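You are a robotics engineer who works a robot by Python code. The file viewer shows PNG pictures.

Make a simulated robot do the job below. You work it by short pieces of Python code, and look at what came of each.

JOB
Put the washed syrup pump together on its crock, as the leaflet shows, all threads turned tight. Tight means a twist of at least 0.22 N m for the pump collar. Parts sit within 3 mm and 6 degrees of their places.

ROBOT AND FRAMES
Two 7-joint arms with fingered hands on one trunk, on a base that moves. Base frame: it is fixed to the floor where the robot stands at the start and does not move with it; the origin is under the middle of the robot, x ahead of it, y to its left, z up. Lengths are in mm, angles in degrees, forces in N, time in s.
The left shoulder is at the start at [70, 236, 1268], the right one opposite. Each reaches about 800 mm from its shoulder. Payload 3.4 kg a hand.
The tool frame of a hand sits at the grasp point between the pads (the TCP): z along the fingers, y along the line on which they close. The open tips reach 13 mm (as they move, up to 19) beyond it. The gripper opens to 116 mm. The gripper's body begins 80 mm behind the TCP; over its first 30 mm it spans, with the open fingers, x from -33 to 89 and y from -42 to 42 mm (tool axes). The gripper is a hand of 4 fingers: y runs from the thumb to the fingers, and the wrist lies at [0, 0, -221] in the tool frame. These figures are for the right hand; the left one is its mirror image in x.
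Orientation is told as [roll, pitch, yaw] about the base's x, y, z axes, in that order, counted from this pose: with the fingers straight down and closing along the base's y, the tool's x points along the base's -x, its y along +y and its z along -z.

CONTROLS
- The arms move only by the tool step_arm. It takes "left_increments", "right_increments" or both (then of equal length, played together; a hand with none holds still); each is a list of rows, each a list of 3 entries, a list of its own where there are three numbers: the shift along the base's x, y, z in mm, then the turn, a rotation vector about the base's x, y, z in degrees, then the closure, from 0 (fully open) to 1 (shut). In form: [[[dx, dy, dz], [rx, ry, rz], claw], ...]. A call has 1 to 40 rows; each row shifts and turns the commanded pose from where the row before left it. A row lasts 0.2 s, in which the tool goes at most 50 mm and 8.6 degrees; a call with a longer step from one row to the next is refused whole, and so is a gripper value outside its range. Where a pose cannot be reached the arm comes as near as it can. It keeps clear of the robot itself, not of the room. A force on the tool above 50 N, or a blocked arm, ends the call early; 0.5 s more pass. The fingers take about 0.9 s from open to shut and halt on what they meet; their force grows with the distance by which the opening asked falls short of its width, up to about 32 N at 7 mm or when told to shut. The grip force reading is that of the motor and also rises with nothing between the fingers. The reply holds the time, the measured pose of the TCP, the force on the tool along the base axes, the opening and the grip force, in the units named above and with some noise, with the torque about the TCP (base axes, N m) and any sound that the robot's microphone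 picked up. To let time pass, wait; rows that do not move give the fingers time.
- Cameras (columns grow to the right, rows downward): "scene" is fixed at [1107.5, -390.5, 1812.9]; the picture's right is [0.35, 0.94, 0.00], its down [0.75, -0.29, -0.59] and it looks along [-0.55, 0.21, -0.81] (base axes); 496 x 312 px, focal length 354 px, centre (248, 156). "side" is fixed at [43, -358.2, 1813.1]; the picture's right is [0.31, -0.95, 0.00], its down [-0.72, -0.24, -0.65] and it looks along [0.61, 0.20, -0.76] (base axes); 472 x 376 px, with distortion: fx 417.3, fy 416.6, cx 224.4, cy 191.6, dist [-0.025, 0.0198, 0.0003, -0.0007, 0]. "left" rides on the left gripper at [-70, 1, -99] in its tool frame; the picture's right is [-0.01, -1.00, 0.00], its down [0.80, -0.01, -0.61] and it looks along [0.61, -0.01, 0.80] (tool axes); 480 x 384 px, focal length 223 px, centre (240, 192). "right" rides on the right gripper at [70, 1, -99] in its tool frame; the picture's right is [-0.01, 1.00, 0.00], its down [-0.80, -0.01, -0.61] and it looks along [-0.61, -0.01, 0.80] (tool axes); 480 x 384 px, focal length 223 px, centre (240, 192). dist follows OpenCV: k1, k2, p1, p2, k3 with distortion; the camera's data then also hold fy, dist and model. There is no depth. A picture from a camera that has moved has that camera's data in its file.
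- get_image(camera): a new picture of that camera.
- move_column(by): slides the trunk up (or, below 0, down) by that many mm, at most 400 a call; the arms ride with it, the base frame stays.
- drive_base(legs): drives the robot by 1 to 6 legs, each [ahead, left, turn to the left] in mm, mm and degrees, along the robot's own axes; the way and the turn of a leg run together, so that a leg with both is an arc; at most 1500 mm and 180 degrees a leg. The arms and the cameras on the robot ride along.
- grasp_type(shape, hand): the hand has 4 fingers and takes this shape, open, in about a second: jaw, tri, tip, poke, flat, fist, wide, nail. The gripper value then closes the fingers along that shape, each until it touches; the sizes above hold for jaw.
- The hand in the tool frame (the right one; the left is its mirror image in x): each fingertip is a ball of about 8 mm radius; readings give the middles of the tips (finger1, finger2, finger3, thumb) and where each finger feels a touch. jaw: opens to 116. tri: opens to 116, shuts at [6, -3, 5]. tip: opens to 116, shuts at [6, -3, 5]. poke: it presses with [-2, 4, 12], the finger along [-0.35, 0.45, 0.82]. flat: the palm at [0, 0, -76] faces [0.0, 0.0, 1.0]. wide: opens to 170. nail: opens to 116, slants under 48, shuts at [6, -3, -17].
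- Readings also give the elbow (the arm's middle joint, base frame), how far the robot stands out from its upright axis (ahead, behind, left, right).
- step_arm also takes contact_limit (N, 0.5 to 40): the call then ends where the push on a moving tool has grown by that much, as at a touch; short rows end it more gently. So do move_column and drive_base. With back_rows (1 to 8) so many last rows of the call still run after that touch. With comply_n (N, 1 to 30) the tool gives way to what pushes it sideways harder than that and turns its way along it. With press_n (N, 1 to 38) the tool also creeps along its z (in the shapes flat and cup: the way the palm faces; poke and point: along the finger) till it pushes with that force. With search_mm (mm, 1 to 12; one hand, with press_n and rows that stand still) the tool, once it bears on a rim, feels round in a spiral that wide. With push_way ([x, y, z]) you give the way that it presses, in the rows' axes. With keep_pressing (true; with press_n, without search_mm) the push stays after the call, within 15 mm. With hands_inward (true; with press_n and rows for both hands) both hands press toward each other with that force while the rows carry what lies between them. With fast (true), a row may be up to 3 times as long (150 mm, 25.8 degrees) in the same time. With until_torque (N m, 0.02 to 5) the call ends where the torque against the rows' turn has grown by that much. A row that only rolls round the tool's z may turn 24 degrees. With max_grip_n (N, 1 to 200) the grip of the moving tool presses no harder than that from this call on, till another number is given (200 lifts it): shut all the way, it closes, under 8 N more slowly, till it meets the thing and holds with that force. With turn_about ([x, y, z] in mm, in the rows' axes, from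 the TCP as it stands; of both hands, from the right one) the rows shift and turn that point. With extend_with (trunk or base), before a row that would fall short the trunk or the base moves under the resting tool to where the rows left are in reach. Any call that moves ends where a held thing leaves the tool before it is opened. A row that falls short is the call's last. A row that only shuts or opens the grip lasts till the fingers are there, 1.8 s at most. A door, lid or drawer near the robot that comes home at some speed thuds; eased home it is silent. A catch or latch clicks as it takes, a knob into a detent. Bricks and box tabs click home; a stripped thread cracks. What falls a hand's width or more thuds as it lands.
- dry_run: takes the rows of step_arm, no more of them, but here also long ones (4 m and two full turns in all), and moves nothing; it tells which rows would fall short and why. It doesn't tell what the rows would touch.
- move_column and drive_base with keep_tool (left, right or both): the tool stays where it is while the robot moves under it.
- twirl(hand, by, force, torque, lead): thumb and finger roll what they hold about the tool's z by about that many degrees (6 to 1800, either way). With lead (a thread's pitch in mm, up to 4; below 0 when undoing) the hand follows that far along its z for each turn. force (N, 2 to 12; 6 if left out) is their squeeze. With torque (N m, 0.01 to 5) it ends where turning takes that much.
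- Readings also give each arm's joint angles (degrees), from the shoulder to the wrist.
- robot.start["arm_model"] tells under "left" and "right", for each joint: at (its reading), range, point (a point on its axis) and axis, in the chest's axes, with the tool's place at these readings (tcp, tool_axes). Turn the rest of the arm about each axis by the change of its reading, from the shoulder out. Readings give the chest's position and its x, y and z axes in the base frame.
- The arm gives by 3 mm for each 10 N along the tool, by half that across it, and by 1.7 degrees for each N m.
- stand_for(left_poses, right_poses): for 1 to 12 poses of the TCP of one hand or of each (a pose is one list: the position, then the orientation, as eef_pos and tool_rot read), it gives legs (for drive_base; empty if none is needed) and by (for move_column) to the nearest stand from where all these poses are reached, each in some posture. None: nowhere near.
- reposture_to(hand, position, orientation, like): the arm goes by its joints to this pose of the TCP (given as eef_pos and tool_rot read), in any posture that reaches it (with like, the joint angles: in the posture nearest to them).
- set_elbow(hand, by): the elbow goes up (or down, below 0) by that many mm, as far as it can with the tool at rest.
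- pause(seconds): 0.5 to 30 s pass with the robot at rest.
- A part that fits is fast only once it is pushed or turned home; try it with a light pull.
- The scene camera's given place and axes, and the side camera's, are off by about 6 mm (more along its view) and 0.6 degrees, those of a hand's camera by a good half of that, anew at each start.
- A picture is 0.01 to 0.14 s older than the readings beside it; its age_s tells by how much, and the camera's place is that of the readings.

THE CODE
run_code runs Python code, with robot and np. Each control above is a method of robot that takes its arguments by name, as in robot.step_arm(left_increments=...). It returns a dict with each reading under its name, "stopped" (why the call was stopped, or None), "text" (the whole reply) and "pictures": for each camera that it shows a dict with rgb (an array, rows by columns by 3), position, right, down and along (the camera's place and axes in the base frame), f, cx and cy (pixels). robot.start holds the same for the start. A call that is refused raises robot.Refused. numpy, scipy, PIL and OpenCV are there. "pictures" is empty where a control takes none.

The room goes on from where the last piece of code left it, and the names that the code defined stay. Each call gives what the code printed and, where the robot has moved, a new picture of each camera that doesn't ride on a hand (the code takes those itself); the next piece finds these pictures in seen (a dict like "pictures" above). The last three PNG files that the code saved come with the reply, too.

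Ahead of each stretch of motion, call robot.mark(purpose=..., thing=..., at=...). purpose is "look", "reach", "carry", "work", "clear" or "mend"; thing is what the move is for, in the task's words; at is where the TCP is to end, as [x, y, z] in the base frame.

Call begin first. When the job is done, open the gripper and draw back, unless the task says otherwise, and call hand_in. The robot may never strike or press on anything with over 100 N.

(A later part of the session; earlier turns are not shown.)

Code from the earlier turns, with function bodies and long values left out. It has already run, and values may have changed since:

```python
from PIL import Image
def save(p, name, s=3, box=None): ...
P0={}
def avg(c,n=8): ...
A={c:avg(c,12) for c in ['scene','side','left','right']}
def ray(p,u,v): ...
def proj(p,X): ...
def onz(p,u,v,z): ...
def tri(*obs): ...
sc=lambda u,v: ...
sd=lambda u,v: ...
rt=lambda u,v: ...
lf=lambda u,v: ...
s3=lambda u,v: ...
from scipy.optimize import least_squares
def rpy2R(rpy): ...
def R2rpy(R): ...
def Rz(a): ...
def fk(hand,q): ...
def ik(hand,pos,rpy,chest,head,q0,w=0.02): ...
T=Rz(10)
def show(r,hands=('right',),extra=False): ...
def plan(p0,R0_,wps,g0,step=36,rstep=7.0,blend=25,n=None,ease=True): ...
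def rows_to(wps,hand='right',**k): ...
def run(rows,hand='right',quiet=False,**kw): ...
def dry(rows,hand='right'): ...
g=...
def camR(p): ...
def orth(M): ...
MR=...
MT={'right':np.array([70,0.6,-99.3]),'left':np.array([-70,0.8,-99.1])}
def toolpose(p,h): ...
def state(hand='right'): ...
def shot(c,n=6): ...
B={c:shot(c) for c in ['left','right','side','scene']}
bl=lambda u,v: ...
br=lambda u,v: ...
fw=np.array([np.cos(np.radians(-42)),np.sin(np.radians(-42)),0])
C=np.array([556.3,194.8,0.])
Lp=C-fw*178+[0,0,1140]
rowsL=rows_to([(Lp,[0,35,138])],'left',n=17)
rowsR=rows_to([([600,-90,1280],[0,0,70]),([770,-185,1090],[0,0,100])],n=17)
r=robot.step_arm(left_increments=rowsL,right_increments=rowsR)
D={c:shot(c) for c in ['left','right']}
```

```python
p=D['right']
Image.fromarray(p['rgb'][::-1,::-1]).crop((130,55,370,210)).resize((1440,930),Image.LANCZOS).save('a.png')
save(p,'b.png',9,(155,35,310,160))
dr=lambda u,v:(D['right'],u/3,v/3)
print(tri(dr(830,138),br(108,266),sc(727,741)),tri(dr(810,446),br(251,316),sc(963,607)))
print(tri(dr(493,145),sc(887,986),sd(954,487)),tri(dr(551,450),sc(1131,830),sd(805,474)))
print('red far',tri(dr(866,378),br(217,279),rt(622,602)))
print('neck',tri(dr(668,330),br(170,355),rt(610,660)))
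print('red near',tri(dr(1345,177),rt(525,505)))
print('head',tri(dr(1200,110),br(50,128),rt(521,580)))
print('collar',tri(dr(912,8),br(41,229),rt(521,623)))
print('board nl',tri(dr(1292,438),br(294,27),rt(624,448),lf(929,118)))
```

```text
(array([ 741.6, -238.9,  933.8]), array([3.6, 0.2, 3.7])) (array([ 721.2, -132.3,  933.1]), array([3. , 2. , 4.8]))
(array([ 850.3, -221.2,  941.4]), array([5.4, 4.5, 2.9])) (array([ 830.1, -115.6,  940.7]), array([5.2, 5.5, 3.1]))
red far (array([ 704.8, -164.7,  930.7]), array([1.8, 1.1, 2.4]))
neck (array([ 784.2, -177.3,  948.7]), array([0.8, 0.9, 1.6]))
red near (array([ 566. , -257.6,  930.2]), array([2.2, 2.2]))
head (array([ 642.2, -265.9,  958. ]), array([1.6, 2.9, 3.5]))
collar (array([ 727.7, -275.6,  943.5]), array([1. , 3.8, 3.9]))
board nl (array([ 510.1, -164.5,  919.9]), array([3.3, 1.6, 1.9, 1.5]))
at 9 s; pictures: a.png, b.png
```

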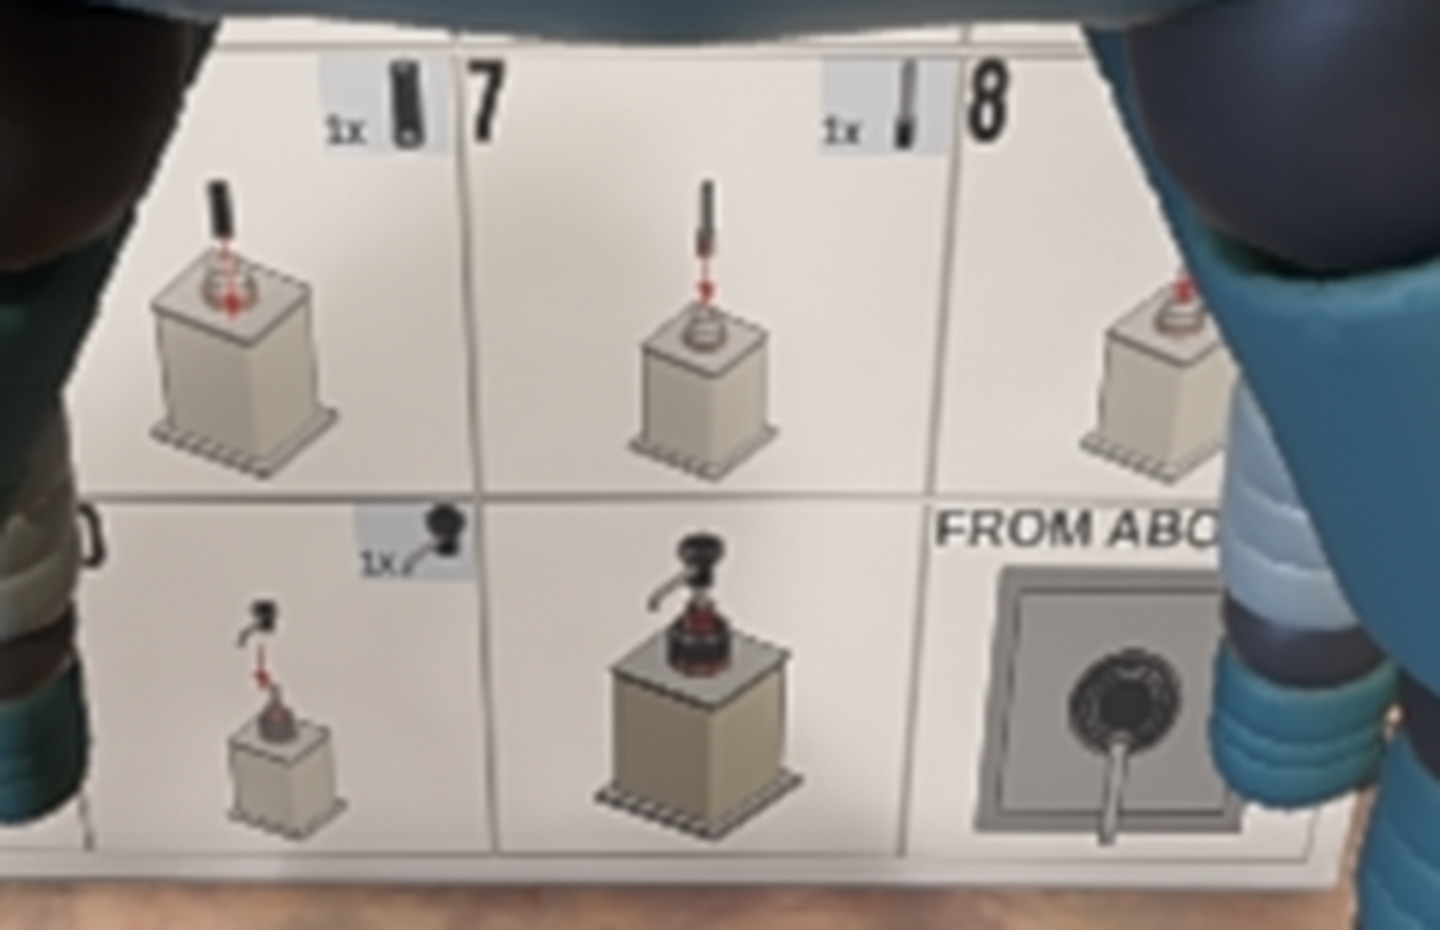

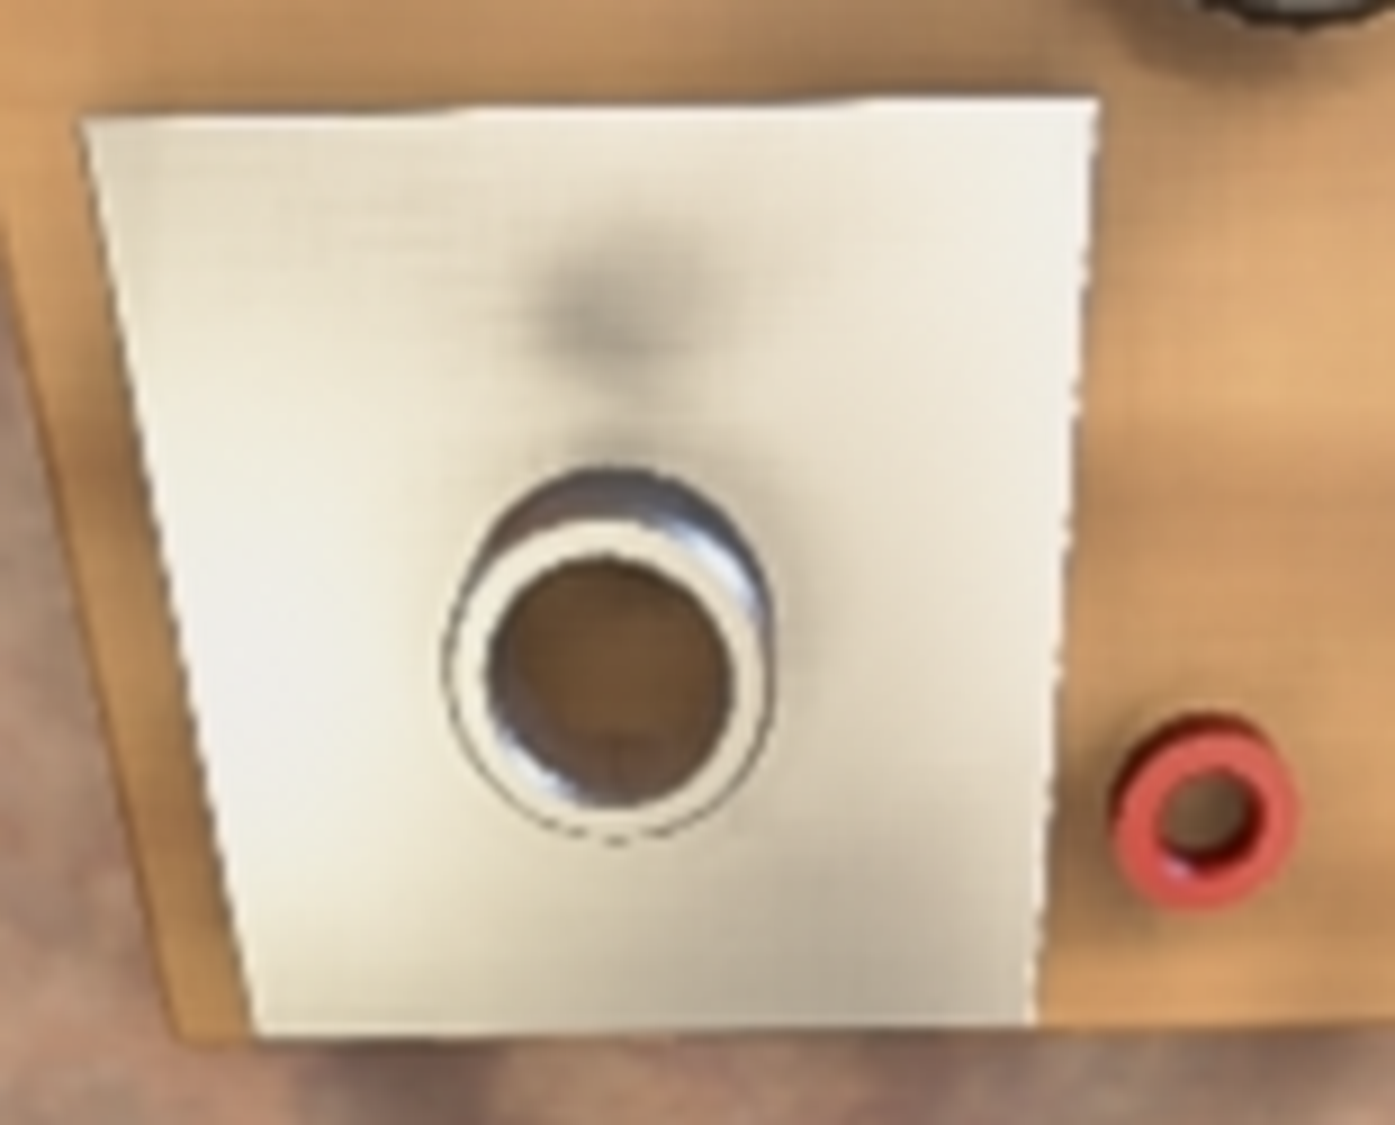

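```python
from PIL import ImageDraw
def toolcam(h,MRh=None,MTh=None):
    Rm=MR[h] if MRh is None else MRh; t=MT[h] if MTh is None else MTh
    return dict(position=t,right=Rm[:,0],down=Rm[:,1],along=Rm[:,2],f=223.4,cx=240.,cy=192.)
def circ(c,r,n=(0,0,1),N=72):
    n=np.array(n,float); n/=np.linalg.norm(n); a=np.cross(n,[1,0,0] if abs(n[0])<.9 else [0,1,0]); a/=np.linalg.norm(a); b=np.cross(n,a)
    t=np.linspace(0,2*np.pi,N+1)[:,None]; return np.array(c)+r*(a*np.cos(t)+b*np.sin(t))
def sph(p,c,r):
    d=np.array(c)-p['position']; L=np.linalg.norm(d); return circ(np.array(c)-d/L*r*r/L,r*np.sqrt(1-r*r/L/L),d)
def overlay(p,curves,name,box=None,s=8,cam=None,flip=False,gamma=1):
    cam=cam or p
    if box is None:
        U=np.vstack([np.atleast_2d(proj(cam,c)) for c in curves]); m=14
        box=(int(max(U[:,0].min()-m,0)),int(max(U[:,1].min()-m,0)),int(min(U[:,0].max()+m,p['rgb'].shape[1])),int(min(U[:,1].max()+m,p['rgb'].shape[0])))
        s=int(max(2,min(16,1200//max(box[2]-box[0],box[3]-box[1]))))
    a=p['rgb'] if gamma==1 else (255*(p['rgb']/255.)**gamma).astype(np.uint8)
    im=Image.fromarray(a).crop(box); im=im.resize((im.width*s,im.height*s),Image.BICUBIC); d=ImageDraw.Draw(im)
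    cols=['lime','cyan','magenta','yellow','red','blue']
    for i,c in enumerate(curves):
        U=(np.atleast_2d(proj(cam,c))-box[:2])*s
        if len(U)==1: x,y=U[0]; d.line([x-8,y,x+8,y],fill=cols[i%6]); d.line([x,y-8,x,y+8],fill=cols[i%6])
        else: d.line([tuple(u) for u in U],fill=cols[i%6],width=1)
    if flip: im=im.rotate(180)
    im.save(name); print(name,'box',box,'s',s)
tc=toolcam('right')
tips=[[19,65.8,5],[-19,65.8,5],[-19,-65.8,5],[19,-65.8,5]]
overlay(A['right'],[sph(tc,t,8) for t in tips],'a.png',(80,125,170,225),10,cam=tc,gamma=.7)
overlay(A['right'],[sph(tc,t,8) for t in tips],'b.png',(320,125,410,225),10,cam=tc,gamma=.7)
```

```text
a.png box (80, 125, 170, 225) s 10
b.png box (320, 125, 410, 225) s 10
at 9 s; pictures: a.png, b.png
```

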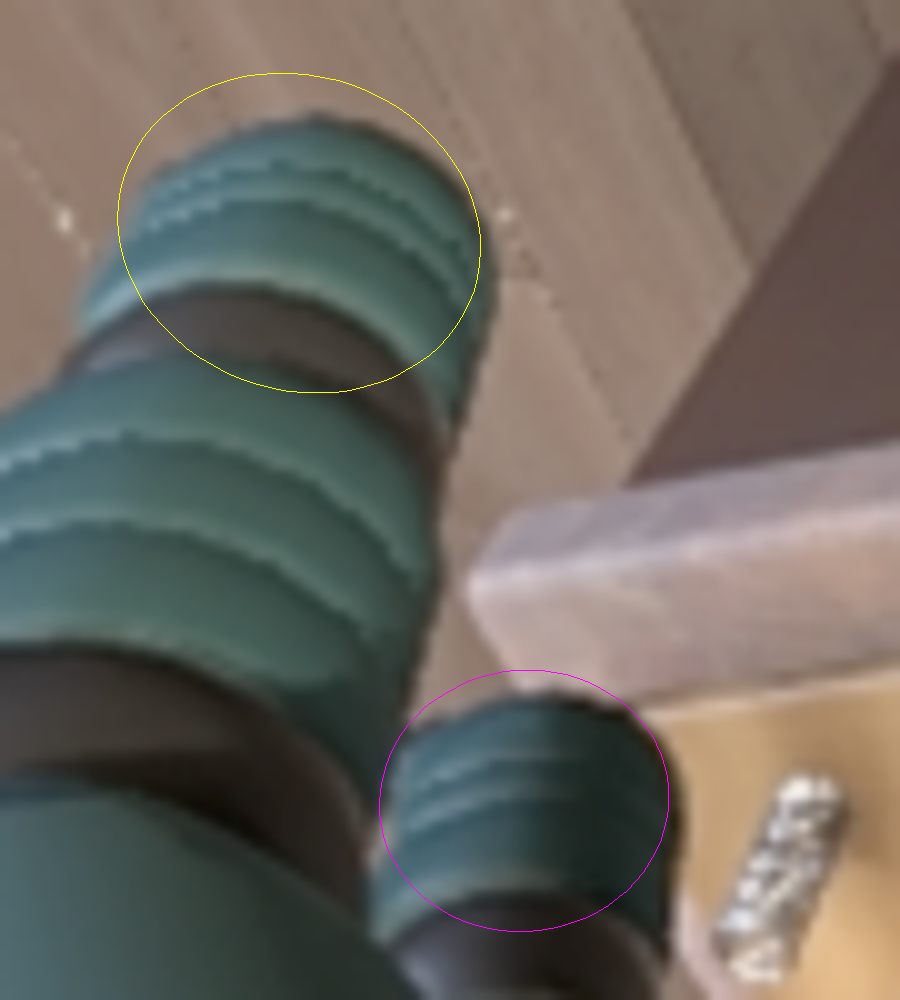

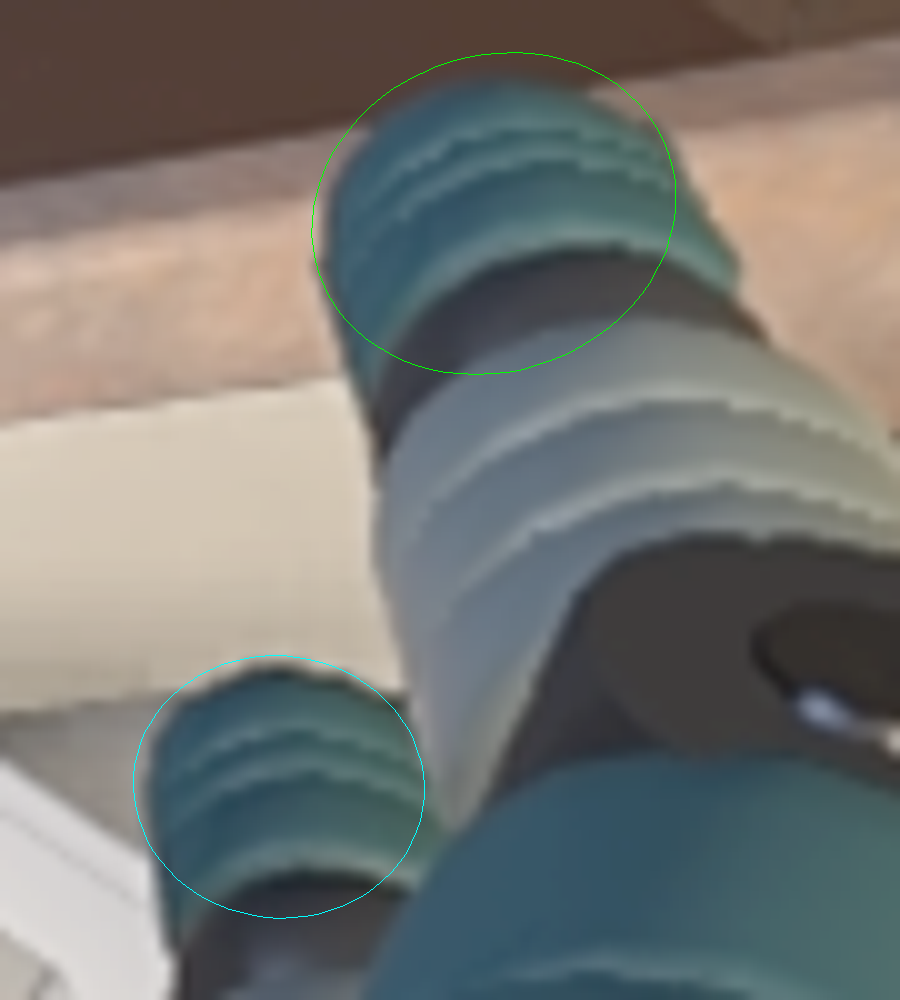

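```python
from scipy.ndimage import map_coordinates, gaussian_filter
def chan(p,mode='gray'):
    a=p['rgb'].astype(float)
    if mode=='gray': return a.mean(2)
    if mode=='red': return a[...,0]-a[...,1]
    if mode=='rb': return a[...,0]-a[...,2]
    if mode=='blue': return a[...,2]-a[...,0]
    return a[...,mode]
def edges(p,curve,sign=0,w=3,mode='gray',thr=4,cen=None):
    """edge points near the projected curve; sign +1: brighter outward"""
    I=gaussian_filter(chan(p,mode),0.5); U=proj(p,curve)
    tn=np.gradient(U,axis=0); nn=np.c_[tn[:,1],-tn[:,0]]; nn/=np.linalg.norm(nn,axis=1)[:,None]
    c=U.mean(0) if cen is None else cen
    if np.mean(np.sum((U-c)*nn,1))<0: nn=-nn
    s=np.arange(-w,w+.01,.1); out=[]
    for u,n in zip(U,nn):
        q=u+s[:,None]*n-.5
        if q.min()<1 or q[:,0].max()>I.shape[1]-2 or q[:,1].max()>I.shape[0]-2: continue
        g=np.gradient(map_coordinates(I,[q[:,1],q[:,0]],order=3,prefilter=False),s); g=np.abs(g) if sign==0 else g*sign
        i=np.argmax(g)
        if 0<i<len(s)-1 and g[i]>thr: out.append(u+s[i]*n)
    return np.array(out)
def arc(c,r,a0=0,a1=360,N=60):
    t=np.radians(np.linspace(a0,a1,N))[:,None]; return np.array(c,float)+r*np.c_[np.cos(t),np.sin(t),0*t]
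def onzs(p,E,z): return np.array([onz(p,u,v,z) for u,v in E])
def fitc(views,c,r,sign=0,w=3,mode='gray',fixz=True,fixr=False,arcs=None,it=3,verbose=True,thr=4):
    x=np.r_[c,r].astype(float); free=[0,1]+([] if fixz else [2])+([] if fixr else [3])
    for k in range(it):
        Es=[]
        for j,p in enumerate(views):
            aa=[(0,360)] if arcs is None or arcs[j] is None else arcs[j]
            cen=proj(p,x[:3]); e=[edges(p,arc(x[:3],x[3],*a,N=max(8,int((a[1]-a[0])/5))),sign,w if k==0 else min(w,1.6),mode,thr,cen) for a in aa]
            Es.append(np.vstack([q for q in e if len(q)]))
        RD=[np.array([ray(p,u,v)[1] for u,v in E]) for p,E in zip(views,Es)]
        def f(y):
            xx=x.copy(); xx[free]=y; o=[]
            for p,d in zip(views,RD):
                X=p['position']+d*((xx[2]-p['position'][2])/d[:,2])[:,None]
                o.append((np.linalg.norm(X[:,:2]-xx[:2],axis=1)-xx[3])*p['f']/np.linalg.norm(xx[:3]-p['position']))
            return np.concatenate(o)
        s=least_squares(f,x[free],loss='soft_l1',f_scale=.25); x[free]=s.x
    if verbose: print('circle c=(%.2f %.2f %.2f) r=%.2f  n=%s rms=%.2fpx'%(*x,[len(e) for e in Es],np.median(np.abs(s.fun))*1.48))
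    return x
x=fitc([D['right']],[784.2,-177.3,949],14.5,+1)
x2=fitc([D['right']],x[:3],19.3,0,w=1.5)
for z in (930,934,938):
    K=[onz(D['right'],155+u/9,35+v/9,z) for u,v in [(82,120),(1101,98),(1032,1024),(257,1035)]]
    K=np.array(K); print(z,K.mean(0),np.linalg.norm(K-np.roll(K,1,0),axis=1),np.degrees(np.arctan2(*(K[0]-K[1]+K[3]-K[2])[1::-1])))
overlay(D['right'],[circ(x[:3],x[3]),circ(x[:3],19.3),circ([*x[:2],934],19.3)],'a.png')
overlay(B['right'],[circ(x[:3],x[3]),circ(x[:3],19.3),circ([*x[:2],934],19.3)],'b.png',(35,95,110,170),14)
```

```text
circle c=(784.01 -177.03 949.00) r=14.66  n=[71] rms=0.13px
circle c=(784.08 -177.45 949.00) r=18.09  n=[58] rms=0.09px
930 [ 783.9 -177.9  930. ] [110.1 111.2 110.5 110.4] 10.340556004662067
934 [ 783.8 -179.1  934. ] [108.4 109.5 108.8 108.7] 10.34055600466206
938 [ 783.7 -180.3  938. ] [106.7 107.8 107.1 107. ] 10.340556004662066
a.png box (190, 74, 254, 142) s 16
b.png box (35, 95, 110, 170) s 14
at 9 s; pictures: a.png, b.png
```

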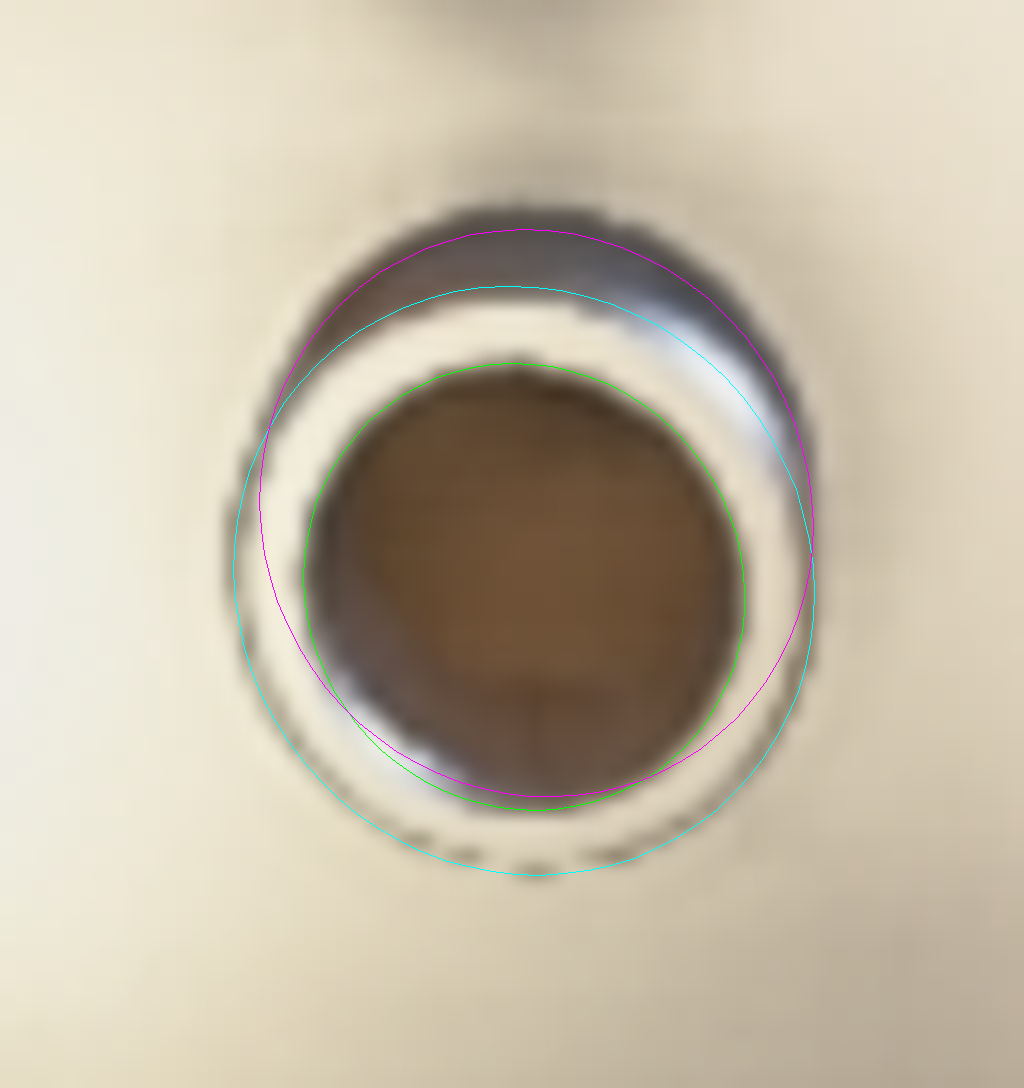

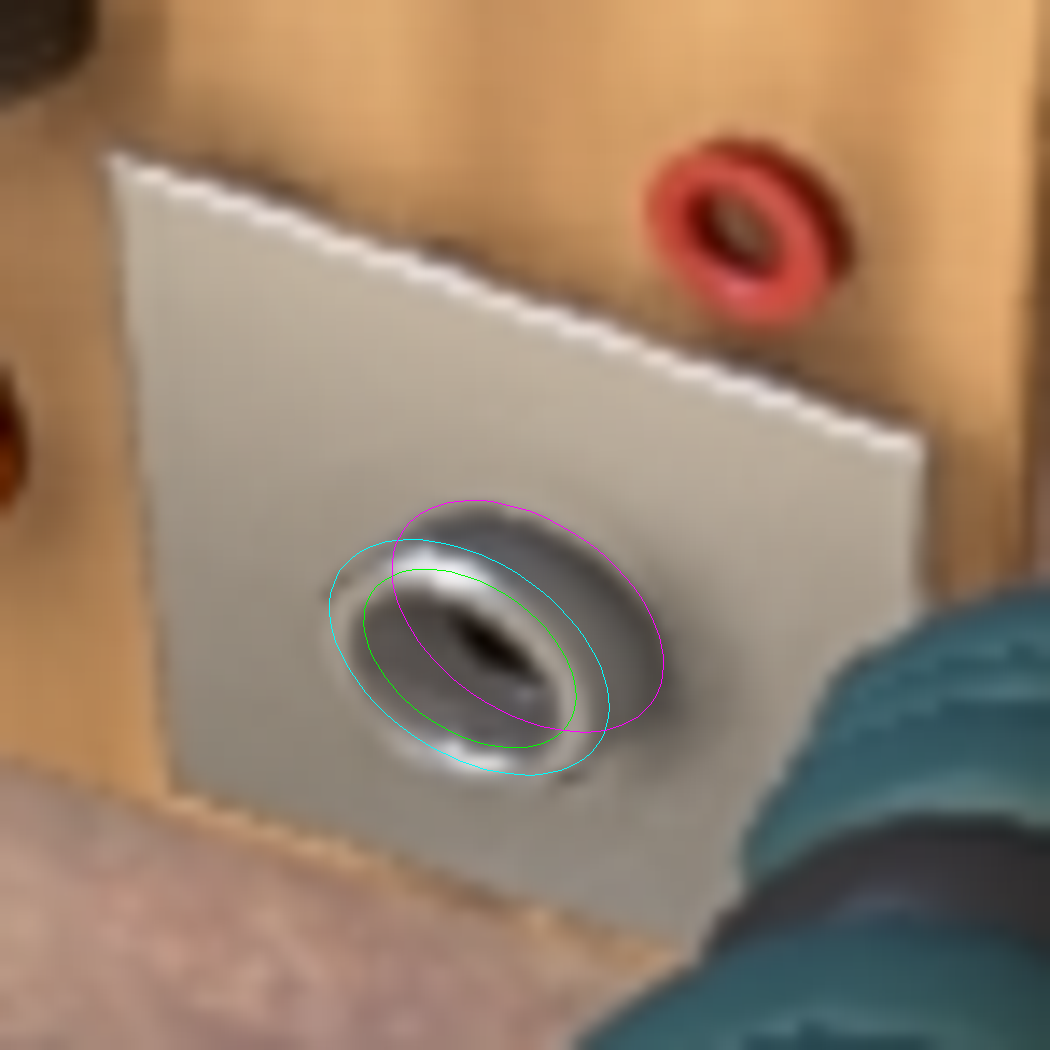

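```python
robot.mark(purpose='reach',thing='lid',at=[784,-178.3,950])
r=run(rows_to([([784,-178.3,1020],[0,0,100.3],.4),([784,-178.3,982],None,.5)]))
E=shot('right'); print(E['tcp'],R2rpy(E['R']))
save(E,'a.png',3)
x=fitc([D['right'],E],[784,-178,951],14.6,+1,w=4,fixz=False)
x=fitc([E],x[:3],14.6,+1)
```

```text
t 10.4 stopped: None
  right pos [782.5, -175.6, 981.3] rot [-0.1, 0.1, 100.5] F [0.3, 1.3, 0.2] M [0.0, -0.01, 0.0] gap 53.3 grip 0.1
    q [23.7, 73.5, -29.5, 77.0, -103.8, 81.9, 19.5] elbow [505.9, -303.3, 1252.9] tips [[18.9, 33.7, 4.9], [-19.8, 34.6, 4.0], [-18.9, -34.1, 4.0], [18.5, -34.6, 4.7]]
  > right joints allow a turn about the tool's z of: [150.0, -190.0]
[ 782.6 -176.6  981. ] [ -0.2   0.1 100.3]
circle c=(783.81 -179.24 955.55) r=14.39  n=[71, 63] rms=0.25px
circle c=(783.77 -179.28 955.55) r=14.44  n=[63] rms=0.17px
at 10 s; pictures: scene, side, a.png
```

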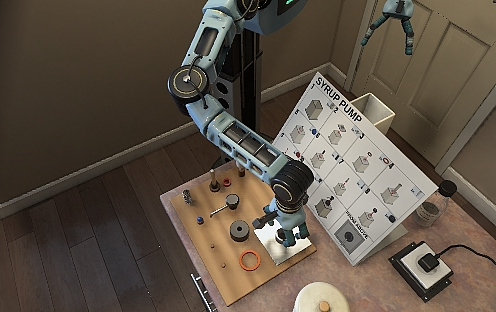

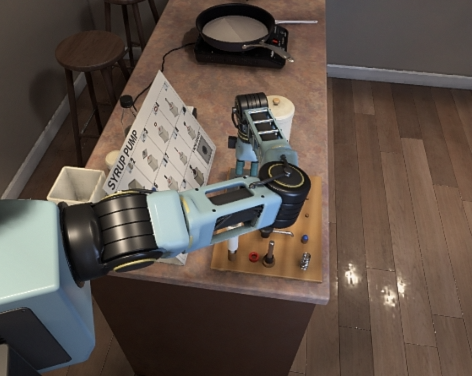

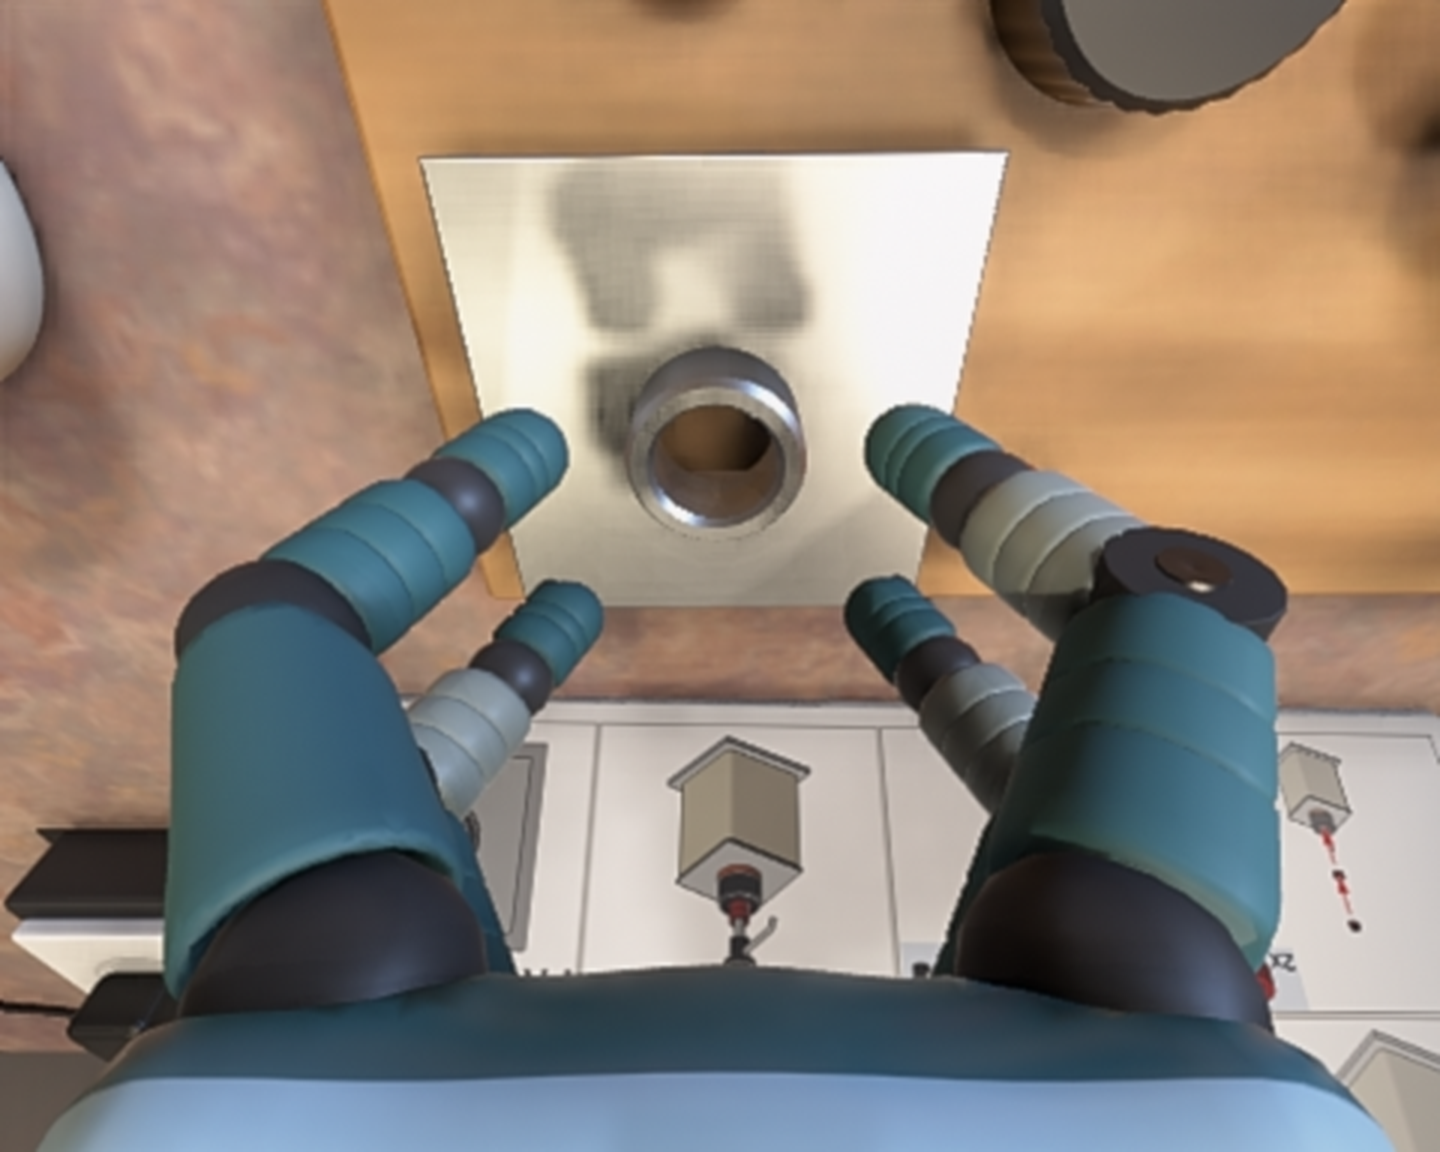

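```python
def sq(c,a,yaw):
    K=np.array([[1,1,0],[-1,1,0],[-1,-1,0],[1,-1,0],[1,1,0]])*a/2
    return K@Rz(yaw).T+c
def seg(a,b,t0=.06,t1=.94,N=30): return a+(b-a)*np.linspace(t0,t1,N)[:,None]
def fitsq(views,c,a,yaw,sign=0,w=3,mode='gray',free=(0,1,3,4),segs=None,it=3,thr=4):
    x=np.r_[c,a,yaw].astype(float); free=list(free)
    for k in range(it):
        K=sq(x[:3],x[3],x[4]); obs=[]
        for j,p in enumerate(views):
            for (i,t0,t1) in ([(i,.08,.92) for i in range(4)] if segs is None or segs[j] is None else segs[j]):
                e=edges(p,seg(K[i],K[i+1],t0,t1,max(5,int(40*(t1-t0)))),sign,w if k==0 else min(w,1.6),mode,thr,proj(p,x[:3]))
                if len(e): obs.append((p,i,np.array([ray(p,u,v)[1] for u,v in e])))
        def f(y):
            xx=x.copy(); xx[free]=y; K=sq(xx[:3],xx[3],xx[4]); o=[]
            for p,i,d in obs:
                n=np.cross(K[i]-p['position'],K[i+1]-p['position']); o.append(d@n/np.linalg.norm(n)*p['f'])
            return np.concatenate(o)
        s=least_squares(f,x[free],loss='soft_l1',f_scale=.25); x[free]=s.x
    print('square c=(%.2f %.2f %.2f) a=%.2f yaw=%.2f n=%d rms=%.2f'%(*x,len(s.fun),np.median(np.abs(s.fun))*1.48)); return x
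for z in (932,936,940):
    a=fitsq([D['right']],[783.8,-179,z],108.8-(z-934)*.43,10.3,-1,mode=2)
    b=fitsq([E],[783.8,-179-(z-934)*.5,z],108.8-(z-934)*.7,10.3,-1,w=4,mode=2,segs=[[(0,.7,.92),(1,.05,.4),(1,.85,.95),(2,.05,.95),(3,.05,.15),(3,.6,.95)]] if 0 else None)
overlay(E,[sq(b[:3],b[3],b[4]),circ(x[:3],x[3]),circ([*x[:2],936],19)],'a.png')
Image.fromarray(E['rgb'][::-1,::-1]).crop((0,30,290,150)).resize((1450,600),Image.LANCZOS).save('b.png')
```

```text
square c=(783.90 -178.41 932.00) a=109.94 yaw=10.58 n=132 rms=0.14
square c=(783.42 -177.95 932.00) a=110.20 yaw=10.44 n=114 rms=0.15
square c=(783.83 -179.60 936.00) a=108.23 yaw=10.57 n=132 rms=0.15
square c=(783.71 -179.77 936.00) a=107.23 yaw=10.44 n=114 rms=0.14
square c=(783.76 -180.79 940.00) a=106.53 yaw=10.57 n=132 rms=0.16
square c=(784.01 -181.59 940.00) a=104.26 yaw=10.44 n=114 rms=0.14
a.png box (126, 36, 349, 216) s 5
at 10 s; pictures: a.png, b.png
```

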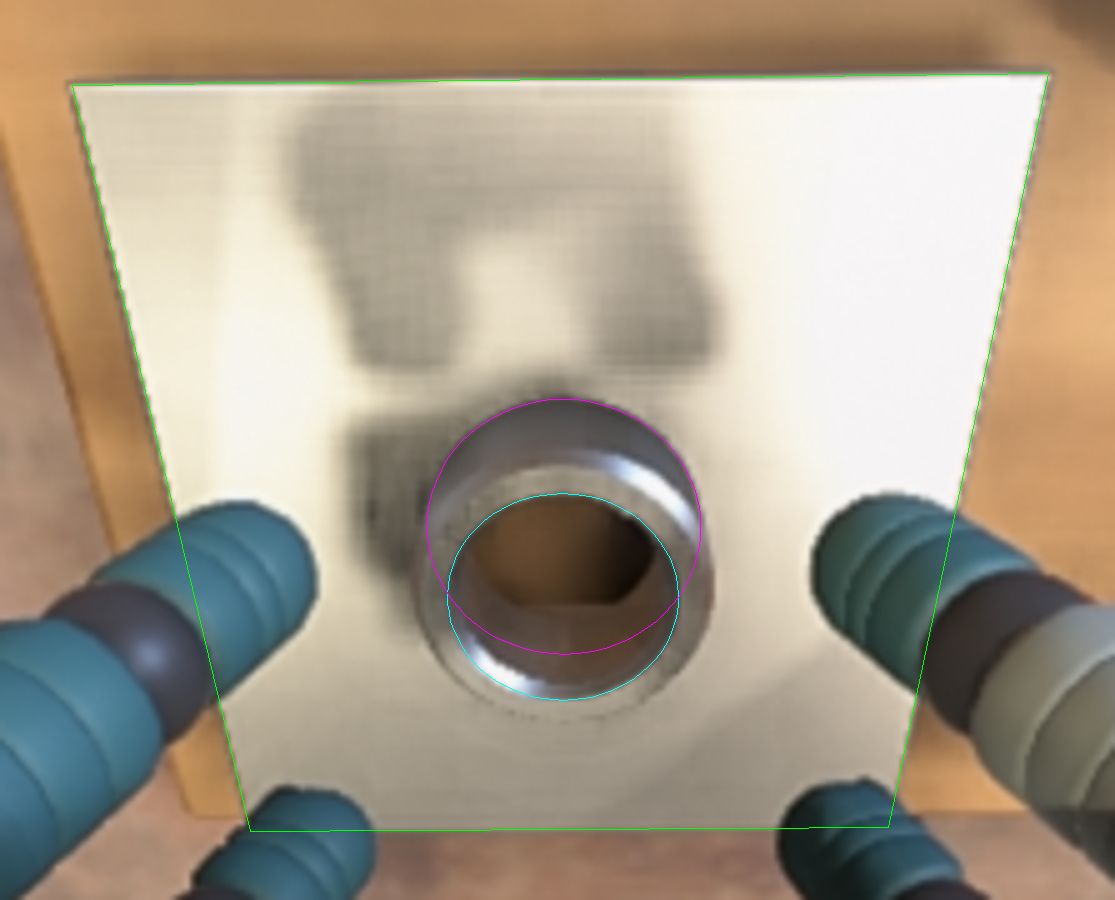

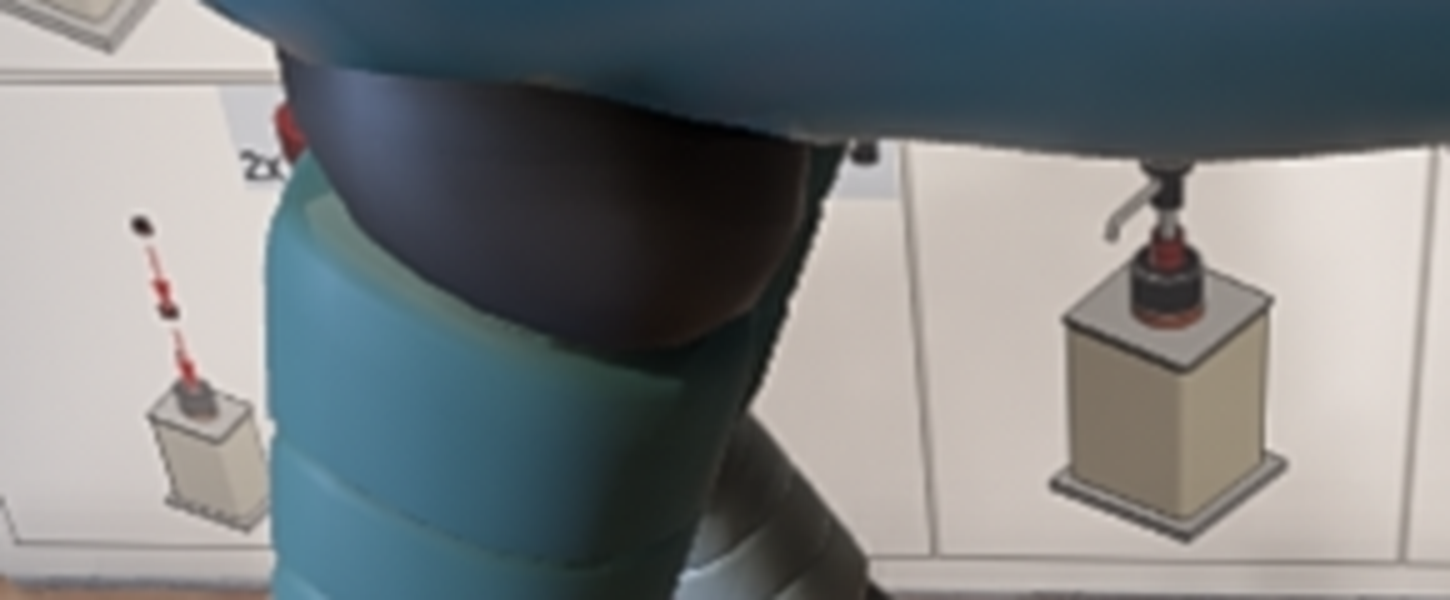

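```python
r=run(rows_to([([783.5,-178.4,949],[0,0,100.4],.52)],step=18)+[[[0,0,0],[0,0,0],1.0]],max_grip_n=25)
F=shot('right'); print(F['tcp'],R2rpy(F['R']))
save(F,'a.png',3)
b=fitsq([F],[783.5,-178.4,933],109.5,10.4,-1,w=4,mode=2)
print(F['R'].T@(b[:3]-F['tcp']))
```

```text
t 14.4 stopped: None
  right pos [784.4, -178.9, 948.5] rot [0.2, 0.1, 100.5] F [-1.0, 0.4, 0.1] M [-0.04, 0.0, -0.01] gap 19.1 grip 17.6
    q [23.4, 70.1, -31.0, 72.6, -105.8, 78.9, 17.5] elbow [507.2, -291.2, 1235.9] tips [[18.6, 16.3, 3.8], [-19.2, 14.9, 3.5], [-18.7, -14.4, 3.7], [20.1, -13.5, 3.3]]
  > right_touch: [[14.9, 13.2, 4.4], [-14.1, 12.4, 4.1], [-14.7, -11.9, 3.4], [16.1, -10.8, 3.4]]
  > right joints allow a turn about the tool's z of: [160.0, -190.0]
[ 784.7 -178.8  948.5] [  0.1  -0.  100.4]
square c=(784.19 -177.41 933.00) a=110.46 yaw=10.34 n=96 rms=0.13
[-1.5  0.2 15.5]
at 14 s; pictures: scene, side, a.png
```

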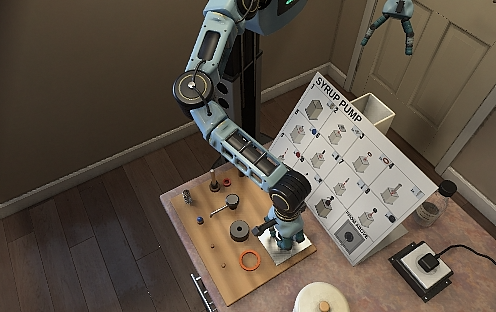

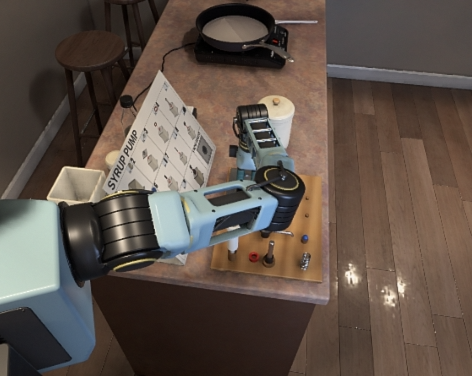

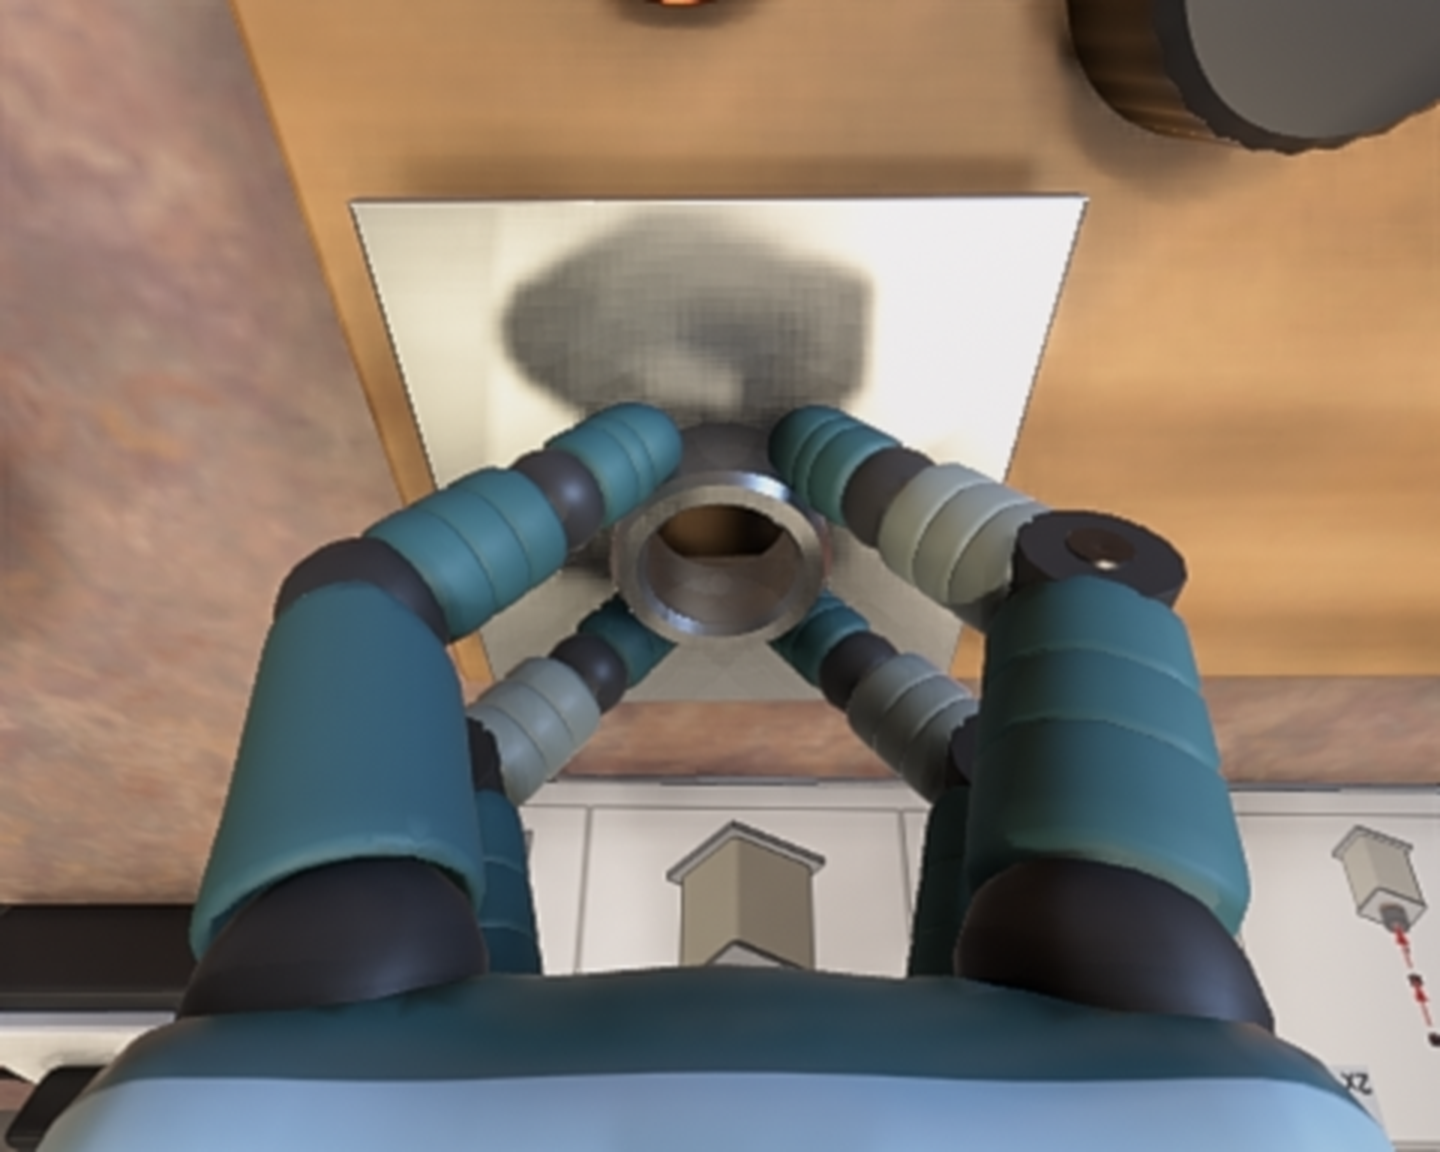

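```python
def uv(u,v,z): return T@np.array([u,v,z],float)
robot.mark(purpose='carry',thing='lid',at=[556.3,194.8,1064])
r=run(rows_to([([784,-180,1000],)],step=18,ease=True)[:0]+rows_to([([784,-180,1030],),(uv(690,-200,1235),),(uv(620,-60,1275),),(uv(584,70,1255),),([556.3,194.8,1180],[0,0,100.2]),([556.3,194.8,1105],)],step=34,blend=35))
G={c:shot(c) for c in('left','right')}; print(G['right']['tcp'],R2rpy(G['right']['R']))
save(G['right'],'a.png',3); save(G['left'],'b.png',6,(150,90,340,290))
```

```text
t 20.8 stopped: None
  right pos [556.9, 196.6, 1106.8] rot [0.2, 0.1, 100.5] F [1.2, -0.9, -2.3] M [0.01, 0.02, -0.03] gap 18.2 grip 24.7
    q [92.5, 37.8, -93.1, 104.6, -88.6, 87.9, 90.9] elbow [582.3, -112.4, 1339.5] tips [[19.6, 14.0, 2.7], [-19.3, 12.3, 3.0], [-19.5, -14.8, 3.1], [20.1, -13.5, 3.3]]
  > right_touch: [[14.9, 11.5, 2.9], [-15.9, 11.6, 2.8], [-15.5, -12.4, 2.9], [15.8, -12.4, 2.8]]
  > right joints allow a turn about the tool's z of: [80.0, -260.0]
[ 557.1  195.1 1106.2] [  0.1   0.  100.3]
at 21 s; pictures: scene, side, a.png, b.png
```

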